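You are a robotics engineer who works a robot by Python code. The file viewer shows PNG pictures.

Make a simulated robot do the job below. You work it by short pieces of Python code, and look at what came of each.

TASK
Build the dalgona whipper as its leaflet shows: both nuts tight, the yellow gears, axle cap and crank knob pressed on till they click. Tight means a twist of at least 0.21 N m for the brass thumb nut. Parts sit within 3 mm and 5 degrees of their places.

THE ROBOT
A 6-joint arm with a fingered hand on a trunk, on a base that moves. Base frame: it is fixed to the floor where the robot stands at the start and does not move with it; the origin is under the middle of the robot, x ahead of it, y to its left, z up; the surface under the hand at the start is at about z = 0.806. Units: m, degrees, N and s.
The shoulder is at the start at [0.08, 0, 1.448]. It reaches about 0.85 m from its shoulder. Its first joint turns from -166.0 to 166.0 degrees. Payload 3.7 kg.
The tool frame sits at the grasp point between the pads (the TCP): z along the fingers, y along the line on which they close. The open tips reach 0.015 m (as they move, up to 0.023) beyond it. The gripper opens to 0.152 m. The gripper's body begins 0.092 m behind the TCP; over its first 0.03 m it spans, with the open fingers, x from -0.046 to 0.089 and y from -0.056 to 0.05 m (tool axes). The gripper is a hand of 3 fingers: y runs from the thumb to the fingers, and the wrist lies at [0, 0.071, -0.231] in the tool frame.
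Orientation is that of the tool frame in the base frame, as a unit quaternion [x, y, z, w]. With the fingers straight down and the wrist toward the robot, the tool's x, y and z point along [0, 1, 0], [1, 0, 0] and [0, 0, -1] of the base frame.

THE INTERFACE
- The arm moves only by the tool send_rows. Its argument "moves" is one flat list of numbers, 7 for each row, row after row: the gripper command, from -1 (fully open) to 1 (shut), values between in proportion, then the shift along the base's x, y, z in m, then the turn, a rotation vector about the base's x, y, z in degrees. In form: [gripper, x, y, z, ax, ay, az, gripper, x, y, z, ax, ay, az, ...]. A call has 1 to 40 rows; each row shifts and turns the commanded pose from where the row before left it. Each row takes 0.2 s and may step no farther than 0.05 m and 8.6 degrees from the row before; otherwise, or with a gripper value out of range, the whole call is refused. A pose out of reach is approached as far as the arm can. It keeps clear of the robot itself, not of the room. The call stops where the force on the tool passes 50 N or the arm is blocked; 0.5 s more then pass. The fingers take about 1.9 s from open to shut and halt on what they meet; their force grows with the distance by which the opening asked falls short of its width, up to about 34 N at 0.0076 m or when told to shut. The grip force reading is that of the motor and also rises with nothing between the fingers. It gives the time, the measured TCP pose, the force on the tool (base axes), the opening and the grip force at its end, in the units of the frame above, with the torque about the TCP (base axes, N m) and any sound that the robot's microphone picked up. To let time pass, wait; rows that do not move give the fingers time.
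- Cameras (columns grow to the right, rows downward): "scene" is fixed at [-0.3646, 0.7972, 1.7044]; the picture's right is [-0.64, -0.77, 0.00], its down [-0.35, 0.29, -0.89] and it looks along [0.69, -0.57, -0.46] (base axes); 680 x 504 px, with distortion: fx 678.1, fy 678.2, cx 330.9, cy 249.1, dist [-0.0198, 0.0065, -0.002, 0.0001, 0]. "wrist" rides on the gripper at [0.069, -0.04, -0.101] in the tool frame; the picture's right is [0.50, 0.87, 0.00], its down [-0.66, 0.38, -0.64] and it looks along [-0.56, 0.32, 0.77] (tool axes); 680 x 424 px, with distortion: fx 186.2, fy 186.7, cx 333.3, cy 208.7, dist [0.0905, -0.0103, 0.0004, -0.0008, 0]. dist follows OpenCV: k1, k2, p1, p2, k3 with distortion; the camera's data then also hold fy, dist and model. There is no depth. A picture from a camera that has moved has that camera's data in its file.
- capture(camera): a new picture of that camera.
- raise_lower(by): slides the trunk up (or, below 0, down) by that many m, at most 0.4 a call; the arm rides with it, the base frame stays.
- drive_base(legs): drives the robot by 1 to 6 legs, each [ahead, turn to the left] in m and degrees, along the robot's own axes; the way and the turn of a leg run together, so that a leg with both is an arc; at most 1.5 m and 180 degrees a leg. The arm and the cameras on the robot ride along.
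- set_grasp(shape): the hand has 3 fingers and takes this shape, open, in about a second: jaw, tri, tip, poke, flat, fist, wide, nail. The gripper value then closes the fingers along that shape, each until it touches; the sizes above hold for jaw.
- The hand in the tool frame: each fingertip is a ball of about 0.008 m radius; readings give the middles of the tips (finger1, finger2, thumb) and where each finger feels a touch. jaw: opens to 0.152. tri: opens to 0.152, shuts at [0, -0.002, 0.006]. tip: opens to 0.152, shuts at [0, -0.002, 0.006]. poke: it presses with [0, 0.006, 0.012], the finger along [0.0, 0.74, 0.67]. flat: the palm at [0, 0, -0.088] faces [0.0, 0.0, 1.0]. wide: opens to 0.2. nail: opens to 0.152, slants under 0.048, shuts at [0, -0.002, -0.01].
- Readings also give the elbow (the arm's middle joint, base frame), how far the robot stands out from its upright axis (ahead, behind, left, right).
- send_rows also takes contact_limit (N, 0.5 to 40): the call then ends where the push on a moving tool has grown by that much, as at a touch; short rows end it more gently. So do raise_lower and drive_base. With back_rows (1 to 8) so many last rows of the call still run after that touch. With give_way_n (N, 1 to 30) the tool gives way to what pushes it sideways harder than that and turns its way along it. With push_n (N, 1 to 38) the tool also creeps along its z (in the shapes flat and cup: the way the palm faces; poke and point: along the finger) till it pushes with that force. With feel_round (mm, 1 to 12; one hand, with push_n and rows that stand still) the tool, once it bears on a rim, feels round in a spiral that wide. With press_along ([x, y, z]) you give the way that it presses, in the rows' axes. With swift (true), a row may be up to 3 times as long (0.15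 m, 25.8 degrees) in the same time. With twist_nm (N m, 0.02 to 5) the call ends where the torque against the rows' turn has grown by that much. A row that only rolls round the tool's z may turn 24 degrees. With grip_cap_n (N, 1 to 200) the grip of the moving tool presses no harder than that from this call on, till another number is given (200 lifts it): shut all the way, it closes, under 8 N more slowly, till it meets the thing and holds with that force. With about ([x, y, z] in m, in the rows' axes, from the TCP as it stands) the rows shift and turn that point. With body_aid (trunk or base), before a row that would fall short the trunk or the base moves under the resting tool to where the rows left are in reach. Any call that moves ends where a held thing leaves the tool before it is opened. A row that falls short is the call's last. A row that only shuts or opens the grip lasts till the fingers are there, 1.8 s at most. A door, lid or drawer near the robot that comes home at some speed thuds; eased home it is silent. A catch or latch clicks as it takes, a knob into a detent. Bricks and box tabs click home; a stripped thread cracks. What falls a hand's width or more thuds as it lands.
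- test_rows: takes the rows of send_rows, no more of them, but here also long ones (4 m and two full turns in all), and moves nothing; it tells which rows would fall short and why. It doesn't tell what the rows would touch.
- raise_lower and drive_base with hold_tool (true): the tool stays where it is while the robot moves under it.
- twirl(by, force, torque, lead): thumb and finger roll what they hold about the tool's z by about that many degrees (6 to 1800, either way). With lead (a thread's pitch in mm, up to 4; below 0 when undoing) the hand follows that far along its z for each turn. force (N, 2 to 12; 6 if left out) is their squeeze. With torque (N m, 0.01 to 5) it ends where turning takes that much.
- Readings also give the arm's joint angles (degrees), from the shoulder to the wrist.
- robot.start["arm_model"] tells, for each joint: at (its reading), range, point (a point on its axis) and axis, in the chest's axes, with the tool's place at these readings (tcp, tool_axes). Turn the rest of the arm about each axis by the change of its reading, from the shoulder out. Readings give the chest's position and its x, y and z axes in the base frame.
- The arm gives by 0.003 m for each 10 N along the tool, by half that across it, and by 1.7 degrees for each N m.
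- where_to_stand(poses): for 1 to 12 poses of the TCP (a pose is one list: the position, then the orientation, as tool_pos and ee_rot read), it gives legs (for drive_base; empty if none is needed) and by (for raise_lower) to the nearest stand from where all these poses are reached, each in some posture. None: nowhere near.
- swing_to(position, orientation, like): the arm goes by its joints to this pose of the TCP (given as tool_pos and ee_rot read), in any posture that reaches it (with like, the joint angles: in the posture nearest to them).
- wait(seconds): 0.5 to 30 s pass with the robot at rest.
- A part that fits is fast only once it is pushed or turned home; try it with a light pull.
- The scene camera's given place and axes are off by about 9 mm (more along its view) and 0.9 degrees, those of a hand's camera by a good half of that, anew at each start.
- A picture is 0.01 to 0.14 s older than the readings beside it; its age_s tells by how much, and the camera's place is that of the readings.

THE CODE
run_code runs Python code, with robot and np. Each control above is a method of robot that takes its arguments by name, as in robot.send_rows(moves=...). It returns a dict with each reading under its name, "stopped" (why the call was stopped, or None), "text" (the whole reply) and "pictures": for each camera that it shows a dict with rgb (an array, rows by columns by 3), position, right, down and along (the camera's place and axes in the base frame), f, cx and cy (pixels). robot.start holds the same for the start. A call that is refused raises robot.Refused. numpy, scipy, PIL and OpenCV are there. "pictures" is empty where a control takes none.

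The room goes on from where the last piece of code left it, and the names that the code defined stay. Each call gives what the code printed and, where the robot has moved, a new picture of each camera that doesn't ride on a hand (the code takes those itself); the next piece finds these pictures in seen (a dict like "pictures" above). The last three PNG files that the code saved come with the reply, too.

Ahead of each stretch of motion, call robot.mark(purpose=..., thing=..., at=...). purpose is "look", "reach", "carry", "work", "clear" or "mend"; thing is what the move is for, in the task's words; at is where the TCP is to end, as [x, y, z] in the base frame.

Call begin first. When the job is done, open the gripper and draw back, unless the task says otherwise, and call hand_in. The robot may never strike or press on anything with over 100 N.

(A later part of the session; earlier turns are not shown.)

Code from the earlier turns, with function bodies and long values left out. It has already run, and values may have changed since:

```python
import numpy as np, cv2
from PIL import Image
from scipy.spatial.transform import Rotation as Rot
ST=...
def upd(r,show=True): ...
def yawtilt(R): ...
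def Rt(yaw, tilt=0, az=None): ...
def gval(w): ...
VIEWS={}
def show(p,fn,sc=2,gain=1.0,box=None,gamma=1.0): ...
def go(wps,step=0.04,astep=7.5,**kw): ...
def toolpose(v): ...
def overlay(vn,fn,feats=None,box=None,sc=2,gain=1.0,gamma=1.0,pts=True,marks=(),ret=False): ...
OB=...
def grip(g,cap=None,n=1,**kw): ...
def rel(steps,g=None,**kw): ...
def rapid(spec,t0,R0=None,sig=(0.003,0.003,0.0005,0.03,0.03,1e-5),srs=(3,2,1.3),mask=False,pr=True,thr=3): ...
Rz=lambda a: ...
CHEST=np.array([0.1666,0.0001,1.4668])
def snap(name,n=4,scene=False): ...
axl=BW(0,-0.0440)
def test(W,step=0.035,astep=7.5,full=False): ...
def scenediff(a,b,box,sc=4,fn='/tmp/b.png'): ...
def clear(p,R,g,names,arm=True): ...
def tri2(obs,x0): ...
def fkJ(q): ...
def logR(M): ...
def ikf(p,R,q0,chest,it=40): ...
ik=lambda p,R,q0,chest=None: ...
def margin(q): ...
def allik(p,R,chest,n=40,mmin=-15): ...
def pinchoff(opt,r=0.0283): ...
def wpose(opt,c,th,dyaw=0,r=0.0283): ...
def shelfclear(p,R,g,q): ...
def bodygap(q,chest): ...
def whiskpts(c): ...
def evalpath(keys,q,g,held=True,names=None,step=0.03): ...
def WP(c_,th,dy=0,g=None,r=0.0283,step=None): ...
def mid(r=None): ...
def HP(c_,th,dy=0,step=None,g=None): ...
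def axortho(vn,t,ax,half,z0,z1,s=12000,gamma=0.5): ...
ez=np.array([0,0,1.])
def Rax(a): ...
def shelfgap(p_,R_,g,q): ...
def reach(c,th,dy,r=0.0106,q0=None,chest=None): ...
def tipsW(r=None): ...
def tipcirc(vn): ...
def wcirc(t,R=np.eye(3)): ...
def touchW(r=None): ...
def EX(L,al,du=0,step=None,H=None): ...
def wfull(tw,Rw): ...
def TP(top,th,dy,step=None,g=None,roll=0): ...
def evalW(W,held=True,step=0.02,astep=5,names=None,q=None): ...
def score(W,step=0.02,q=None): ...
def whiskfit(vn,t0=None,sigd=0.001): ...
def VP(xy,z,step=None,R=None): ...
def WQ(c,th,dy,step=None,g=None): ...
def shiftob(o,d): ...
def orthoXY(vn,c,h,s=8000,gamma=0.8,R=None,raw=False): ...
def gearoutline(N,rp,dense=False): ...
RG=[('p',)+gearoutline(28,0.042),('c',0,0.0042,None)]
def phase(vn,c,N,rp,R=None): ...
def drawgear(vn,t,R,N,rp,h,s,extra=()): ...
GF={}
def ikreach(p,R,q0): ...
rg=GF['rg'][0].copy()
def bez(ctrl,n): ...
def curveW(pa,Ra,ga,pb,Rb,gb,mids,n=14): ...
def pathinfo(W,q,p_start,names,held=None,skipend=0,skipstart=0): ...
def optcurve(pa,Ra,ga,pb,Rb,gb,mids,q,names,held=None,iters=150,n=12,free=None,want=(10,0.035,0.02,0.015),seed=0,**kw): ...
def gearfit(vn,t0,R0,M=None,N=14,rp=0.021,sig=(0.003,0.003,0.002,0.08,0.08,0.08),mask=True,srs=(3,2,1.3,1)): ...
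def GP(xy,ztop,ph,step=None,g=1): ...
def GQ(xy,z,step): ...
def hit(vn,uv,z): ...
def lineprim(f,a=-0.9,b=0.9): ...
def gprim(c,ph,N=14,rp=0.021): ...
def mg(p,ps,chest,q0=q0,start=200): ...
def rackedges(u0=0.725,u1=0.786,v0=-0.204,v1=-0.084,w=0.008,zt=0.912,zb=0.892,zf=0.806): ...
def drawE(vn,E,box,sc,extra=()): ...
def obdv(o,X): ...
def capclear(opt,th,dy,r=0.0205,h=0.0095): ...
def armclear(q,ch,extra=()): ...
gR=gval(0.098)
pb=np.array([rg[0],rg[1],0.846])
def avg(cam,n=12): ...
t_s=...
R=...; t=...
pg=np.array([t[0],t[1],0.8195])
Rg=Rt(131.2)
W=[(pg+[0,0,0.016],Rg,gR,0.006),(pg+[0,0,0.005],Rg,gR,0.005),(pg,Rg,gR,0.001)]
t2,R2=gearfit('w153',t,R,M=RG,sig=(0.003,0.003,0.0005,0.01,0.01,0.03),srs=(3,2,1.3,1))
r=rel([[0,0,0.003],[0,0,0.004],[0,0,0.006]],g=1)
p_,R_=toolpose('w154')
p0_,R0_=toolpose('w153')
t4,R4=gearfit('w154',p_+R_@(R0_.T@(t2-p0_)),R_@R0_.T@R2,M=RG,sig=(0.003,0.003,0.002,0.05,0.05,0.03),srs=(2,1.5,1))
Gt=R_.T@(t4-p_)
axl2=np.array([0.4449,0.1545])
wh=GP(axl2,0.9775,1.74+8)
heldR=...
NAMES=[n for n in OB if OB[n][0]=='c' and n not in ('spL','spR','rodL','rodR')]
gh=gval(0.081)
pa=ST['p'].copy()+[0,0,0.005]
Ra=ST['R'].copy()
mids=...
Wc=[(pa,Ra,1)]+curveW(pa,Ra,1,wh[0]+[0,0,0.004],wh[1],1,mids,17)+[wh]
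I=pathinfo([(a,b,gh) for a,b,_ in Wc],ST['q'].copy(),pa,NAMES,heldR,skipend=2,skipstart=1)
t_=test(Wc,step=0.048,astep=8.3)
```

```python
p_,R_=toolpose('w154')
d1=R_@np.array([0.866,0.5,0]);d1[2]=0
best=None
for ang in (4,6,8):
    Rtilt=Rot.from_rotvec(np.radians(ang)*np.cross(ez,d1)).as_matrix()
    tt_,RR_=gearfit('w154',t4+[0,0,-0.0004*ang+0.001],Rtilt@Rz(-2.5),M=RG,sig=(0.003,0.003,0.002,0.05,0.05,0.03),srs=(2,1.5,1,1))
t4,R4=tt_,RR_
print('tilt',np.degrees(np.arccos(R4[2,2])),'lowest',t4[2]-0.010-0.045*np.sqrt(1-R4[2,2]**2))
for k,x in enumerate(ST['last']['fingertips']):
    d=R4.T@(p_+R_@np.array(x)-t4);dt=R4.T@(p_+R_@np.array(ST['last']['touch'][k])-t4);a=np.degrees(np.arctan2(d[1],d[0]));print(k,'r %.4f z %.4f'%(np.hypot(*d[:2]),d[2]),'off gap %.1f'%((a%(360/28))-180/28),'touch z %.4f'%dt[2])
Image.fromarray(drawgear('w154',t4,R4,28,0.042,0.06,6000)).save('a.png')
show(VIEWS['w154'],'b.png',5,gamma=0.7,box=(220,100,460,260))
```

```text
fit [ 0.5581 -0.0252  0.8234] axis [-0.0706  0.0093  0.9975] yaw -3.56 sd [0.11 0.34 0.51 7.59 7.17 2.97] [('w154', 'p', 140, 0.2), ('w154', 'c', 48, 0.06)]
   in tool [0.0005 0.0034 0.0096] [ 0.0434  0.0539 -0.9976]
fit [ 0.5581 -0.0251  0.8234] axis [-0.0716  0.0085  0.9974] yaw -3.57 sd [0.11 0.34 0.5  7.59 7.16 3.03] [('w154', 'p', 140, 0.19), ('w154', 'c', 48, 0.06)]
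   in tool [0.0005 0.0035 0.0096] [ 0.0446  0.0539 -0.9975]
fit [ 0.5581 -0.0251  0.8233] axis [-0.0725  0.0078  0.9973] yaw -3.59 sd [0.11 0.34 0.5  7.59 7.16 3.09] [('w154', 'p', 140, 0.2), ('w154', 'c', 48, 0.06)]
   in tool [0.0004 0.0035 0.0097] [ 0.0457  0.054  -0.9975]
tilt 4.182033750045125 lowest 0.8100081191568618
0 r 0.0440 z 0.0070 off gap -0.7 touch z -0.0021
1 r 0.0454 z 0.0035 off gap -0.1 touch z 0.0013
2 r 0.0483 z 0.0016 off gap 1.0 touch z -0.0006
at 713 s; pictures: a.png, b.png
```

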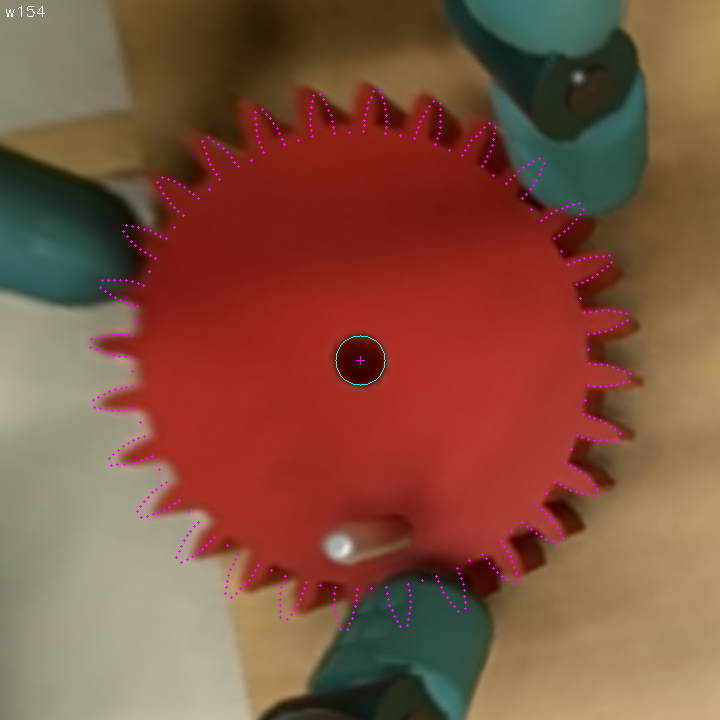

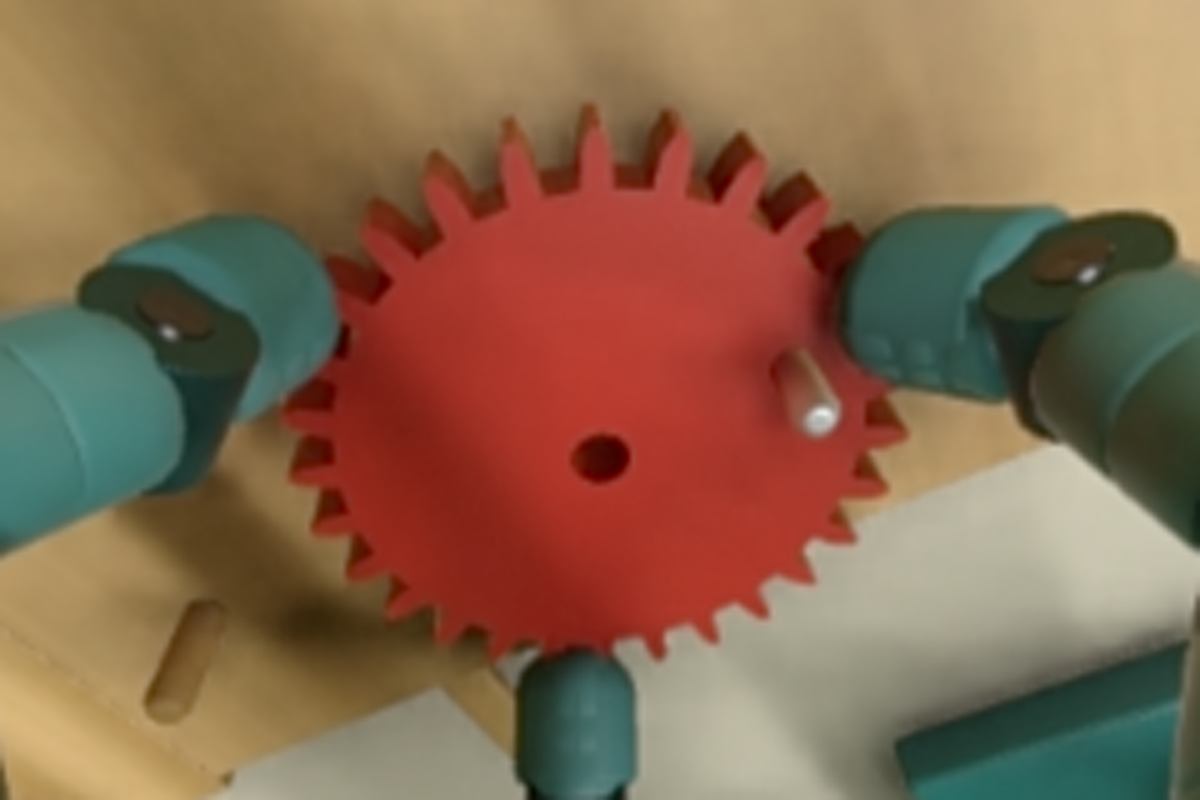

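```python
robot.mark(purpose='mend',thing='red gear',at=[float(ST['p'][0]),float(ST['p'][1]),0.822])
g92=gval(0.093)
r=rel([[0,0,-0.003],[0,0,-0.0025],[0,0,-0.0015]],g=1)
r=rel([[0,0,0,0,0,0,g92]])
snap('w155',n=5)
t2,R2=gearfit('w155',np.array([t4[0]+0.0005,t4[1],0.8157]),Rz(-3.6),M=RG,sig=(0.003,0.003,0.0004,0.002,0.002,0.03),srs=(3,2,1.3,1))
p_,R_=toolpose('w155')
def gapoff(p_,R_,t,R,r_=0.049):
    o=[]
    for a in (30,150,270):
        d=R.T@(p_+R_@np.array([r_*np.cos(np.radians(a)),r_*np.sin(np.radians(a)),0.006])-t);an=np.degrees(np.arctan2(d[1],d[0]));o.append((round(float(np.hypot(*d[:2])),4),round(float(an%(360/28)-180/28),1)))
    return o
print(gapoff(p_,R_,t2,R2),tipsW())
Image.fromarray(drawgear('w155',t2,R2,28,0.042,0.065,6500)).save('a.png')
```

```text
t 714.2 p [ 0.5617 -0.0288  0.8273] yaw 131.33 tilt 0.36 F [0.9, 0.8, 5.0] T [0.04, 0.05, -0.05] w 0.0708 gf 8.6 q [-5.1, -3.7, 0.0, 86.8, -35.9, -61.9, -114.6] STOP: None
   > touch: [[0.0384, 0.0264, 0.0134], [-0.0385, 0.0249, 0.0148], [0.0011, -0.0425, 0.0145]]
   > joints allow a turn about the tool's z of: [120.0, -40.0]
t 715.5 p [ 0.5619 -0.0289  0.8273] yaw 131.22 tilt 0.16 F [0.0, 0.8, 0.0] T [0.01, 0.01, -0.01] w 0.0928 gf 0.1 q [-5.2, -3.6, 0.0, 86.9, -35.9, -62.2, -114.8] STOP: None
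   > mean force: [-0.05, 0.09, 0.1]
   > joints allow a turn about the tool's z of: [120.0, -40.0]
fit [ 0.5601 -0.0262  0.8156] axis [0.0001 0.0003 1.    ] yaw -4.59 sd [0.09 0.22 0.32 1.93 1.93 2.22] [('w155', 'p', 191, 0.21), ('w155', 'c', 48, 0.05)]
   in tool [0.0002 0.0027 0.0123] [-0.0032  0.0003 -1.    ]
[(0.0476, -0.8), (0.0479, 2.2), (0.0517, 1.0)] [[0.4896, -0.1375, 0.8216], [0.5743, -0.0908, 0.822], [0.5729, -0.1853, 0.8216]]
at 716 s; pictures: scene, a.png
```

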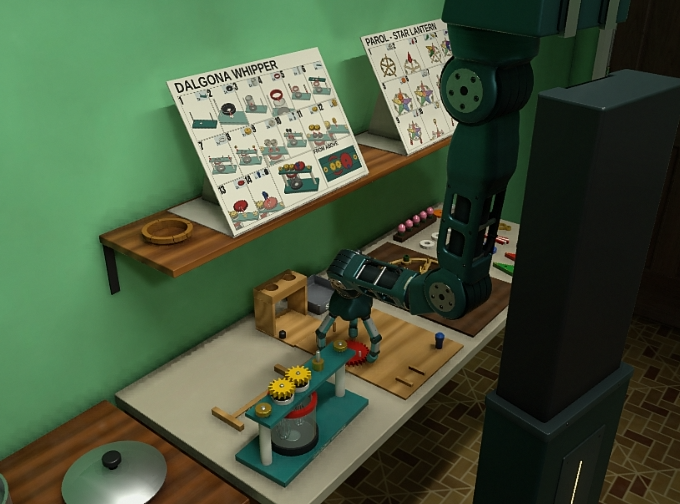

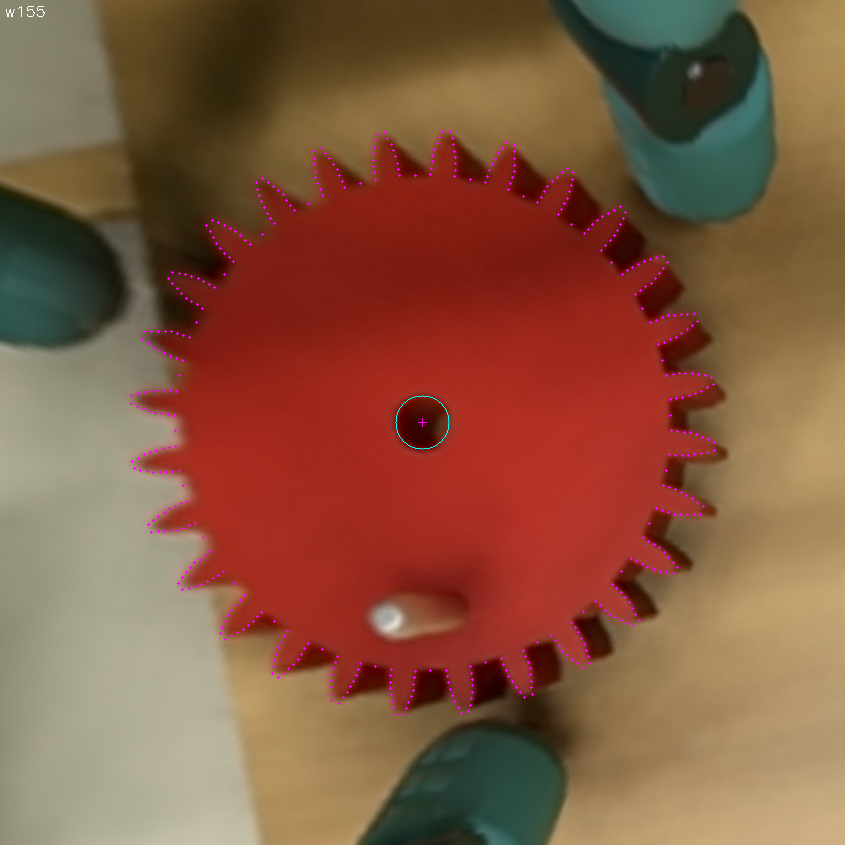

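```python
from scipy.optimize import least_squares
def offs(x):
    R_=Rt(x[2]);o=[]
    for a in (30,150,270):
        d=R2.T@(np.array([x[0],x[1],0.822])+R_@np.array([0.049*np.cos(np.radians(a)),0.049*np.sin(np.radians(a)),0.006])-t2);o.append(np.degrees(np.arctan2(d[1],d[0]))%(360/28)-180/28)
    return o
x=np.array([ST['p'][0],ST['p'][1],131.2])
for _ in range(5):
    f=np.array(offs(x));J=np.stack([(np.array(offs(x+np.eye(3)[i]*s))-f)/s for i,s in enumerate((1e-5,1e-5,1e-2))],1);x=x-np.linalg.solve(J,f)
print(x,x[:2]-ST['p'][:2],x[:2]-t2[:2])
# keep a little of the centring: go 80 % of the way to the full offset
xy=t2[:2]+0.85*(x[:2]-t2[:2]);pg=np.array([xy[0],xy[1],0.8198]);Rg=Rt(x[2]);print(gapoff(pg,Rg,t2,R2))
g98=gval(0.099)
W=[(pg+[0,0,0.0065],Rg,g98,0.002),(pg+[0,0,0.003],Rg,g98,0.002),(pg,Rg,g98,0.001)]
r=go(W,contact_limit=4.5)
snap('w156',n=4);p_,R_=toolpose('w156')
t3,R3=gearfit('w156',t2,R2,M=RG,sig=(0.003,0.003,0.0004,0.002,0.002,0.03),srs=(2,1.3,1))
print(gapoff(p_,R_,t3,R3),tipsW(),touchW())
```

```text
[  0.5627  -0.0293 130.4094] [ 0.0008 -0.0012] [ 0.0026 -0.0031]
[(0.0474, -0.7), (0.0474, 0.7), (0.0525, 0.0)]
t 717.1 p [ 0.5609 -0.029   0.8218] yaw 130.60 tilt 0.16 F [-0.2, 0.2, 0.4] T [-0.05, 0.06, 0.01] w 0.0983 gf 0.1 q [-5.1, -3.2, 0.0, 85.0, -36.5, -61.4, -113.4] STOP: stopped in row 5: the force on the tool changed by as much as was asked; the commanded pose now lies on the row's line, as far along as the tool got
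   > touch: [[0.0526, 0.029, 0.0151], -, -]
   > joints allow a turn about the tool's z of: [310.0, -40.0]
   > stopped in row 5: the force on the tool changed by as much as was asked; the commanded pose now lies on the row's line, as far along as the tool got
fit [ 0.5603 -0.0264  0.8156] axis [0.0001 0.0005 1.    ] yaw -4.64 sd [0.09 0.21 0.3  1.92 1.92 2.25] [('w156', 'p', 183, 0.21), ('w156', 'c', 48, 0.06)]
   in tool [-0.0009  0.0029  0.0059] [-0.0023  0.0012 -1.    ]
[(0.0484, -0.6), (0.0469, 2.0), (0.0519, -0.7)] [[0.4869, -0.1381, 0.816], [0.5744, -0.0893, 0.8153], [0.5732, -0.1897, 0.8155]] [[0.4847, -0.1394, 0.8063], None, None]
at 717 s; pictures: scene
```

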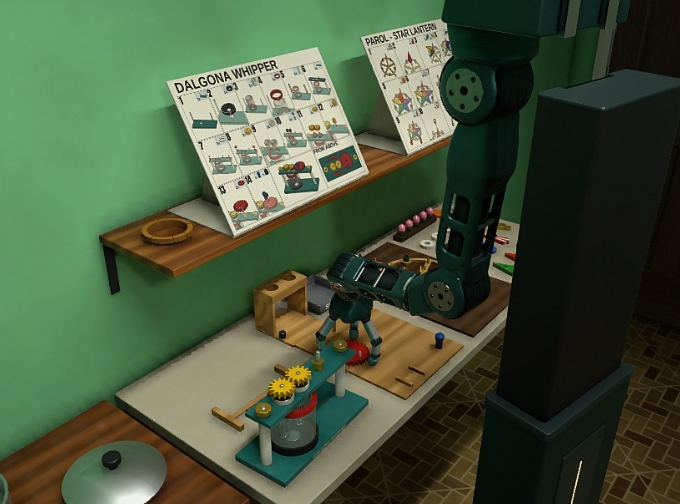

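```python
r=rel([[0.0013,-0.0001,-0.0008,0,0,0,g98],[0,0,0,0,0,0,1],[0,0,0,0,0,0,1]],grip_cap_n=5)
snap('w157',n=4);p0_,R0_=toolpose('w157')
t3,R3=gearfit('w157',t3,R3,M=RG,sig=(0.003,0.003,0.0004,0.002,0.002,0.03),srs=(2,1.3,1))
def fingersongear(vn,t,R):
    p_,R_=toolpose(vn)
    for k,x in enumerate(ST['last']['fingertips']):
        d=R.T@(p_+R_@np.array(x)-t);a=np.degrees(np.arctan2(d[1],d[0]));tc_=(ST['last'].get('touch') or [None]*3)[k]
        print('  ',k,'r %.4f z %.4f'%(np.hypot(*d[:2]),d[2]),'off gap %.1f'%((a%(360/28))-180/28),'touch z',None if tc_ is None else round(float((R.T@(p_+R_@np.array(tc_)-t))[2]),4))
fingersongear('w157',t3,R3)
if r.get('touch') and all(x is not None for x in r['touch']):
    robot.mark(purpose='carry',thing='red gear',at=[float(axl[0]),float(axl[1]),0.983])
    r=rel([[0,0,0.002],[0,0,0.003],[0,0,0.004],[0,0,0.003],[0,0,0],[0,0,0]],g=1)
    snap('w158',n=6);p_,R_=toolpose('w158')
    t4,R4=gearfit('w158',p_+R_@(R0_.T@(t3-p0_)),R_@R0_.T@R3,M=RG,sig=(0.003,0.003,0.002,0.05,0.05,0.03),srs=(3,2,1.5,1,1))
    fingersongear('w158',t4,R4)
    Image.fromarray(drawgear('w158',t4,R4,28,0.042,0.06,6000)).save('a.png')
```

```text
t 719.0 p [ 0.5612 -0.0295  0.8215] yaw 130.71 tilt 0.16 F [0.4, 0.8, 1.3] T [0.09, 0.05, -0.01] w 0.0805 gf 5.1 q [-5.1, -3.0, 0.0, 84.8, -36.4, -61.3, -113.5] STOP: None
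   > mean force: [-0.87, 0.29, 3.34]
   > touch: [[0.0405, 0.0267, 0.0085], [-0.0396, 0.0244, 0.0081], [-0.0026, -0.0407, 0.0077]]
   > joints allow a turn about the tool's z of: [310.0, -40.0]
fit [ 0.5594 -0.0262  0.8156] axis [0.0002 0.0006 1.    ] yaw -4.35 sd [0.09 0.21 0.29 1.92 1.92 2.21] [('w157', 'p', 155, 0.19), ('w157', 'c', 48, 0.06)]
   in tool [0.0005 0.0039 0.0059] [-0.0031  0.0023 -1.    ]
   0 r 0.0497 z -0.0000 off gap -0.0 touch z -0.0026
   1 r 0.0482 z 0.0001 off gap 0.2 touch z -0.002
   2 r 0.0502 z 0.0002 off gap 0.1 touch z -0.0018
t 720.7 p [ 0.5625 -0.0303  0.8308] yaw 130.60 tilt 0.26 F [-0.4, 0.5, -0.7] T [-0.04, -0.01, -0.01] w 0.0802 gf 4.7 q [-5.1, -3.6, 0.0, 87.5, -35.9, -62.9, -114.7] STOP: None
   > mean force: [0.1, 0.16, -0.5]
   > touch: [[0.0396, 0.024, 0.0088], [-0.0393, 0.023, 0.0092], [-0.0022, -0.0407, 0.0077]]
   > joints allow a turn about the tool's z of: [110.0, -40.0]
fit [ 0.5591 -0.0263  0.8234] axis [-0.0389  0.0142  0.9991] yaw -4.61 sd [0.11 0.33 0.48 7.13 6.64 2.88] [('w158', 'p', 150, 0.17), ('w158', 'c', 48, 0.06)]
   in tool [0.0008 0.0041 0.0074] [ 0.0164  0.0359 -0.9992]
   0 r 0.0475 z 0.0031 off gap 0.3 touch z -0.0
   1 r 0.0483 z 0.0015 off gap 0.0 touch z -0.0017
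   2 r 0.0504 z 0.0000 off gap 0.5 touch z -0.0019
at 721 s; pictures: scene, a.png
```

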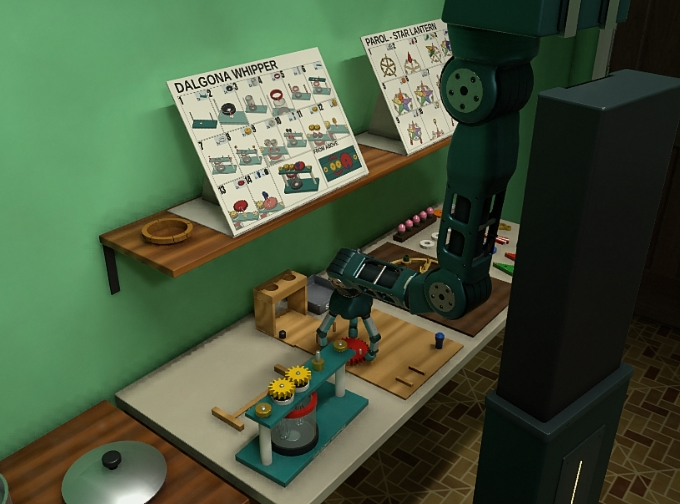

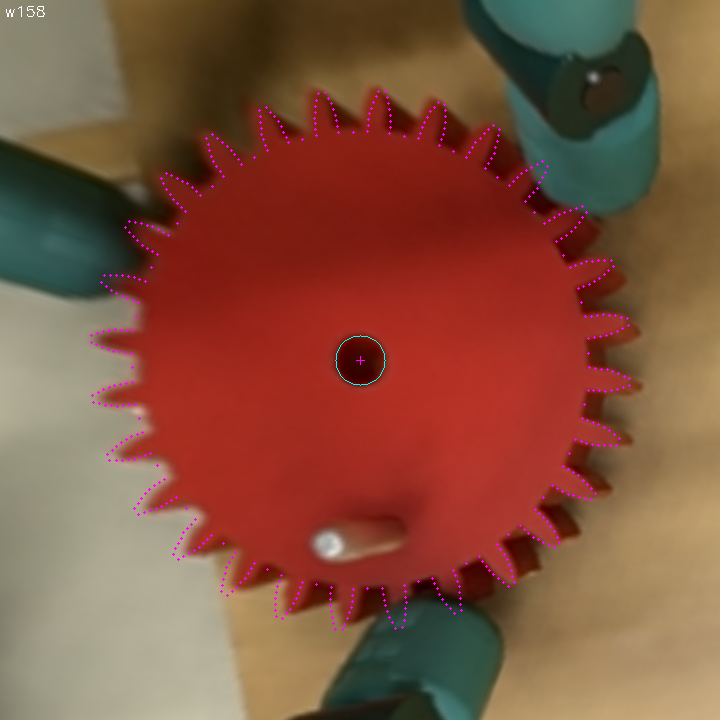

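```python
r=upd(robot.wait(seconds=2.0))
snap('w159',n=6);p_,R_=toolpose('w159')
t5,R5=gearfit('w159',t4,R4,M=RG,sig=(0.003,0.003,0.002,0.05,0.05,0.03),srs=(3,2,1.5,1,1))
t5,R5=gearfit('w159',t5,R5,M=RG,sig=(0.003,0.003,0.002,0.05,0.05,0.03),srs=(2,1.5,1,1))
fingersongear('w159',t5,R5);print(r['fingertips'])
ims=[overlay(v,None,[],(260,105,410,245),4.5,gamma=0.7,ret=True,pts=False) for v in ('w158','w159')]
Image.fromarray(np.hstack(ims)).save('a.png')
Image.fromarray(drawgear('w159',t5,R5,28,0.042,0.055,9000)).save('b.png')
```

```text
t 722.7 p [ 0.5624 -0.0291  0.8314] yaw 130.60 tilt 0.26 F [-0.4, 0.1, 0.1] T [-0.02, -0.02, 0.0] w 0.0799 gf 5.3 q [-5.1, -3.6, 0.0, 87.7, -35.8, -63.0, -114.8] STOP: None
   > mean force: [0.02, -0.06, -0.64]
   > touch: [[0.0397, 0.0245, 0.0086], [-0.039, 0.0228, 0.0092], [-0.0033, -0.0408, 0.0081]]
fit [ 0.5597 -0.026   0.8241] axis [-0.0404  0.0118  0.9991] yaw -4.65 sd [0.11 0.32 0.47 7.15 6.7  2.93] [('w159', 'p', 151, 0.16), ('w159', 'c', 48, 0.05)]
   in tool [0.0007 0.0041 0.0076] [ 0.018   0.0346 -0.9992]
fit [ 0.5596 -0.026   0.8242] axis [-0.0404  0.012   0.9991] yaw -4.65 sd [0.11 0.33 0.47 7.14 6.7  2.93] [('w159', 'p', 151, 0.16), ('w159', 'c', 48, 0.05)]
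   in tool [0.0007 0.004  0.0076] [ 0.0178  0.0348 -0.9992]
   0 r 0.0475 z 0.0033 off gap 0.4 touch z 0.0004
   1 r 0.0483 z 0.0015 off gap 0.1 touch z -0.0017
   2 r 0.0504 z 0.0002 off gap 0.6 touch z -0.0021
[[0.0436, 0.0247, 0.0058], [-0.0428, 0.0249, 0.006], [0.0005, -0.0463, 0.0056]]
at 723 s; pictures: scene, a.png, b.png
```

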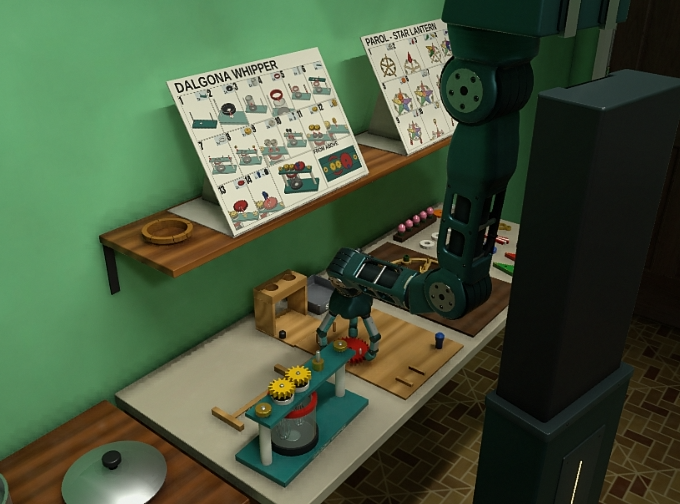

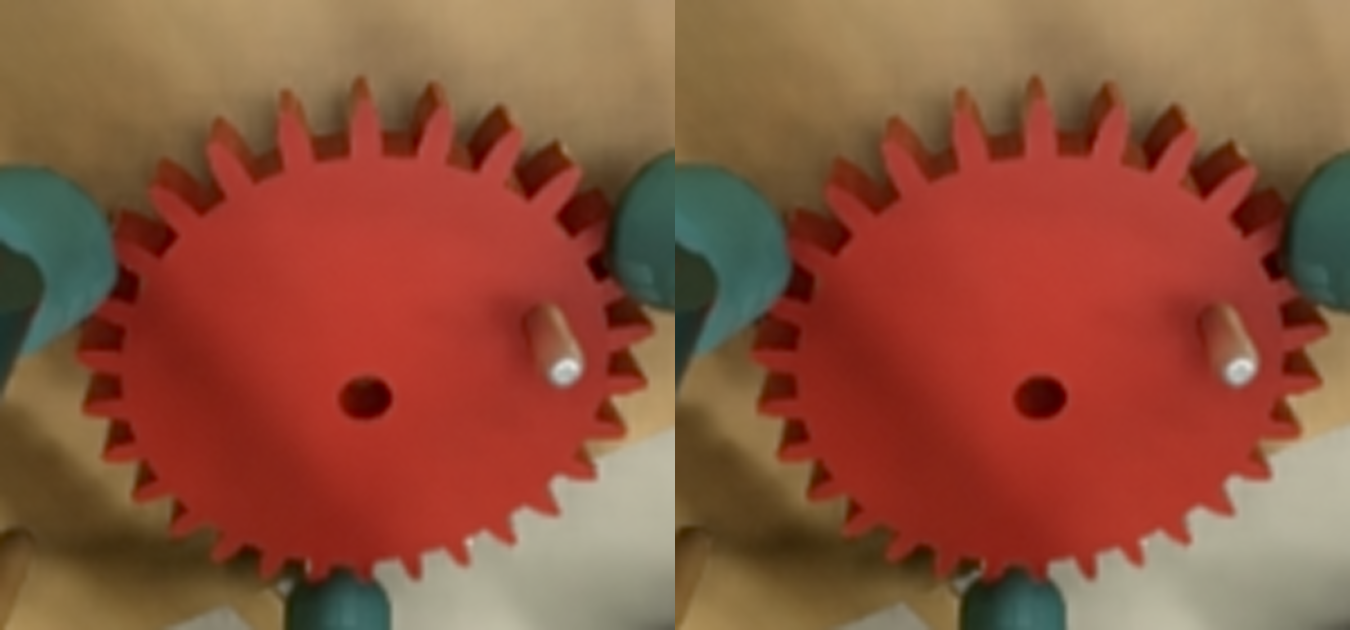

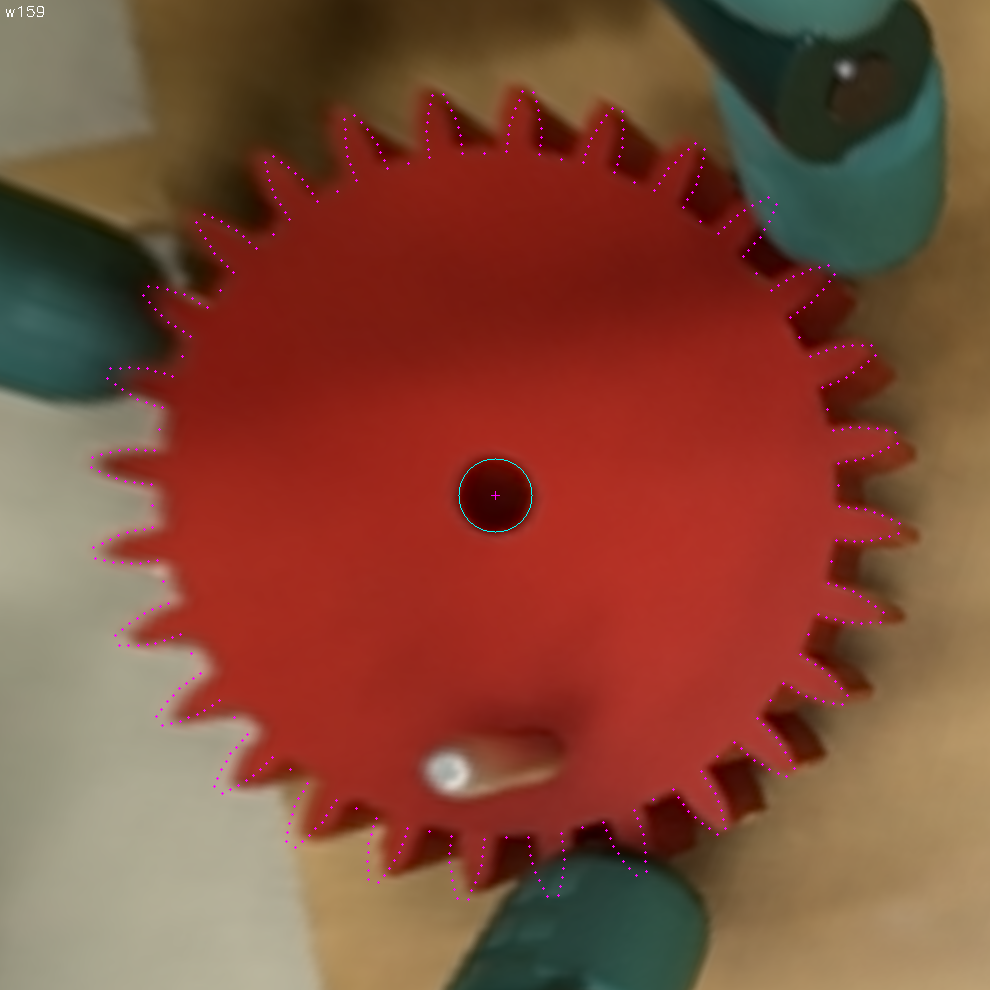

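```python
p_,R_=toolpose('w159');ST['p'],ST['R']=p_.copy(),R_.copy()
Gt=R_.T@(t5-p_);GR_=R_.T@R5
q=ikf(*GP(axl2,0.9775,1.74+7)[:2],np.array([-51,-6,0,125,-41,-112,-111.]),CHEST)[0]
for z,dph in ((0.9775,7),(0.9775,5),(0.971,4),(0.966,2),(0.961,0),(0.950,0)):
    w=GP(axl2,z,1.74+dph);q,e=ikf(w[0],w[1],q,CHEST);print(z,dph,'%.1f %.1f'%yawtilt(w[1]),round(float(margin(q)),1),{k:round(float(v),4) for k,v in clear(w[0],w[1],gval(0.083),['gA','nutR','whAs','bushA'],arm=False).items()})
wh=GP(axl2,0.9775,1.74+7)
heldR=[(Gt+np.array([0.038*np.cos(a),0.038*np.sin(a),0.005]),0.008) for a in np.radians(np.arange(0,360,22.5))]+[(Gt+np.array([0.022*np.cos(a),0.022*np.sin(a),0.002]),0.008) for a in np.radians(np.arange(0,360,45))]+[(Gt+[0,0,0.002],0.008)]
pa=ST['p'].copy()+[0,0,0.004];Ra=ST['R'].copy()
mids=optcurve(pa,Ra,gh,wh[0]+[0,0,0.004],wh[1],gh,mids,ST['q'].copy(),NAMES,held=heldR,free=[1,1,1,1,0.3,0.3,1],iters=200,skipend=1,skipstart=0,want=(3,0.035,0.022,0.015))
Wc=[(pa,Ra,1)]+curveW(pa,Ra,1,wh[0]+[0,0,0.004],wh[1],1,mids,21)+[wh]
I=pathinfo([(a,b,gh) for a,b,_ in Wc],ST['q'].copy(),pa,NAMES,heldR,skipend=2,skipstart=1);print({k:v for k,v in I.items() if k!='q'})
for w in Wc: print(w[0].round(3),'%.0f %.0f'%yawtilt(w[1]),end=' | ')
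t_=test(Wc,step=0.048,astep=8.3)
if 'every row' in t_ and I['ob'][0]>0.009 and I['m']>1:
    robot.mark(purpose='carry',thing='red gear',at=[float(x) for x in wh[0]])
    r=go(Wc,step=0.048,astep=8.3)
    snap('w160',n=6,scene=True)
    print(tipsW(),touchW())
    show(VIEWS['w160'],'a.png',2,gamma=0.7)
    show(VIEWS['Sw160'],'b.png',9,gamma=0.8,box=(265,305,375,410))
```

```text
0.9775 7 144.0 2.2 3.8 {'gA': 0.0208, 'nutR': 0.0414, 'whAs': 0.027, 'bushA': 0.0392}
0.9775 5 142.0 2.2 2.6 {'gA': 0.0211, 'nutR': 0.0403, 'whAs': 0.0281, 'bushA': 0.0395}
0.971 4 141.0 2.2 3.1 {'gA': 0.015, 'nutR': 0.0347, 'whAs': 0.0245, 'bushA': 0.0333}
0.966 2 139.0 2.2 2.8 {'gA': 0.0109, 'nutR': 0.0298, 'whAs': 0.0233, 'bushA': 0.029}
0.961 0 137.0 2.2 2.5 {'gA': 0.0075, 'nutR': 0.0251, 'whAs': 0.0229, 'bushA': 0.0249}
0.95 0 137.0 2.2 4.4 {'gA': 0.0015, 'nutR': 0.0193, 'whAs': 0.0211, 'bushA': 0.0153}
cost 0.331 {'m': 3.1, 'body': 0.087, 'shelf': 0.061, 'ob': (0.0153, 'br0', 4), 'L': 0.296, 'dq': 6.1, 'J': 60} [ -51.   -6.  125.  -42. -112. -112.] iters 200
{'m': 3.1, 'body': 0.086, 'shelf': 0.061, 'ob': (0.0123, 'axle', 20), 'L': 0.301, 'dq': 3.5, 'J': 61}
[ 0.563 -0.029  0.836] 131 0 | [ 0.563 -0.026  0.846] 131 0 | [ 0.563 -0.021  0.858] 132 0 | [ 0.563 -0.013  0.872] 132 1 | [ 0.561 -0.004  0.886] 133 1 | [0.559 0.006 0.9  ] 134 1 | [0.556 0.017 0.915] 135 2 | [0.552 0.029 0.929] 136 2 | [0.547 0.041 0.942] 138 2 | [0.541 0.053 0.953] 139 2 | [0.534 0.065 0.964] 140 3 | [0.527 0.077 0.973] 141 3 | [0.518 0.088 0.981] 141 3 | [0.51  0.098 0.987] 142 3 | [0.5   0.107 0.992] 143 4 | [0.491 0.116 0.995] 143 4 | [0.482 0.124 0.996] 144 4 | [0.473 0.131 0.997] 144 4 | [0.465 0.137 0.996] 144 3 | [0.458 0.143 0.994] 144 3 | [0.453 0.148 0.992] 144 3 | [0.449 0.153 0.989] 144 2 | [0.449 0.153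 0.985] 144 2 | 23 rows: every row is in reach
fingertips at the last pose, as now bent (base frame): [[0.402, 0.131, 0.981], [0.454, 0.202, 0.979], [0.486, 0.125, 0.978]]
t 725.9 p [0.5203 0.0814 0.9773] yaw 140.41 tilt 2.97 F [-0.5, -0.2, -0.1] T [-0.03, 0.01, 0.01] w 0.0544 gf 0.2 q [-28.5, -3.2, 0.0, 120.0, -35.7, -100.2, -124.4] STOP: stopped in row 14: the held thing left the tool; the commanded pose is now the measured one
   > joints allow a turn about the tool's z of: [20.0, -40.0]
   > stopped in row 14: the held thing left the tool; the commanded pose is now the measured one
[[0.4903, -0.0279, 0.9733], [0.5396, 0.0108, 0.9708], [0.5491, -0.0485, 0.97]] []
at 727 s; pictures: scene, a.png, b.png
```

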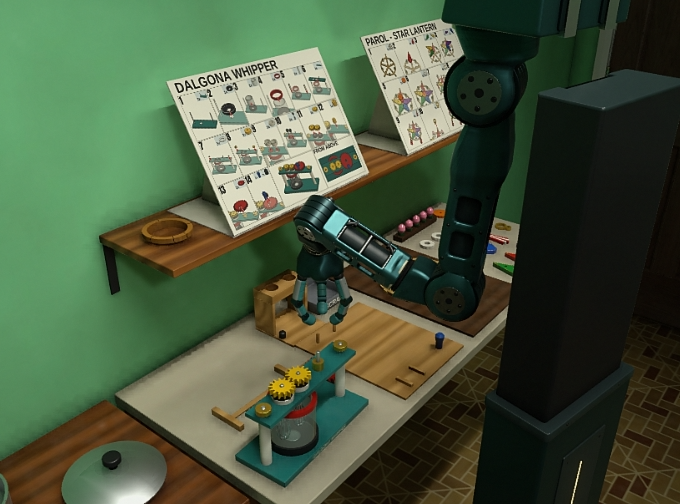

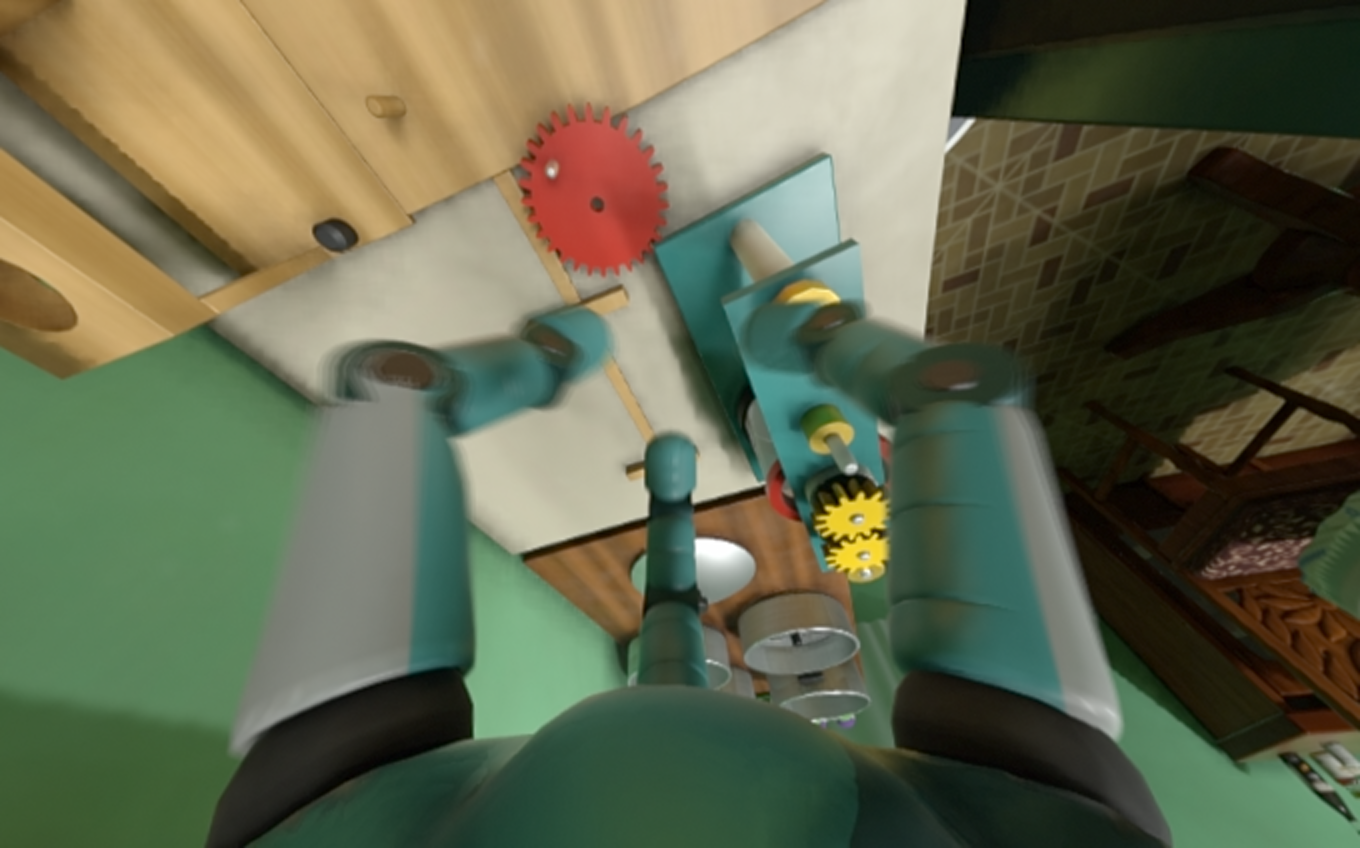

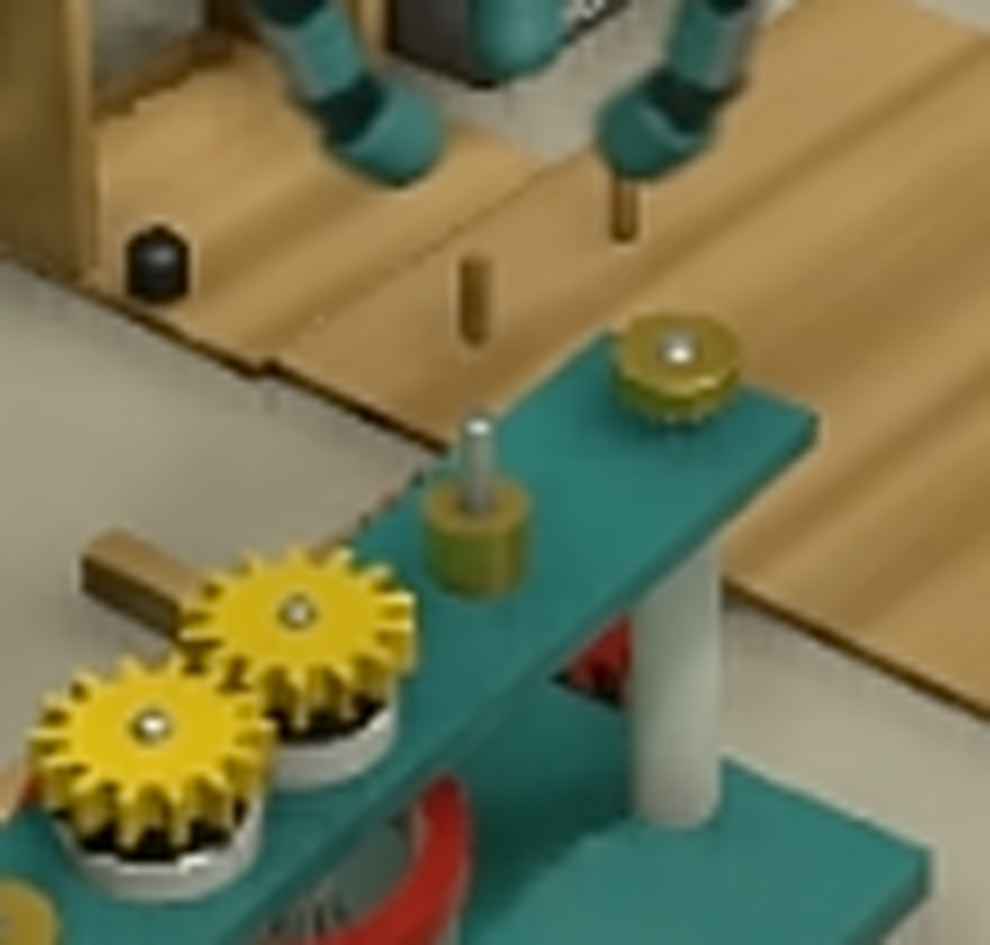

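```python
print(ST['last']['text'])
snap('w161',n=8,scene=True)
show(VIEWS['w161'],'a.png',5,gamma=0.7,box=(200,20,460,200))
scenediff('Sw152','Sw161',(220,270,460,490))
```

```text
t: 725.9
tool_pos: [0.5203, 0.0814, 0.9773]
ee_rot: [-0.426, 0.905, 0.012, -0.023]
contact_force: [-0.5, -0.2, -0.1]
ft_torque: [-0.03, 0.01, 0.01]
grip_width: 0.0544
grip_force: 0.2
shape: jaw
fingertips: [[0.0325, 0.0183, 0.006], [-0.0303, 0.0172, 0.0064], [-0.0003, -0.0348, 0.006]]
joint angles: [-28.5, -3.2, 0.0, 120.0, -35.7, -100.2, -124.4]
elbow: [0.2577, 0.0089, 1.1241]
joints allow a turn about the tool's z of: [20.0, -40.0]
trunk travel left (down, up): [-0.827, 0.013]
robot x, y, heading: [0.1629, -0.0004, 0.1]
stands out: [0.422, 0.268, 0.304, 0.304]
chest position: [0.1665, 0.0003, 1.4666]
chest axes: [[1.0, -0.0001, -0.0004], [0.0001, 1.0, 0.0002], [0.0004, -0.0002, 1.0]]
stopped in row 14: the held thing left the tool; the commanded pose is now the measured one
at 728 s; pictures: a.png, b.png
```

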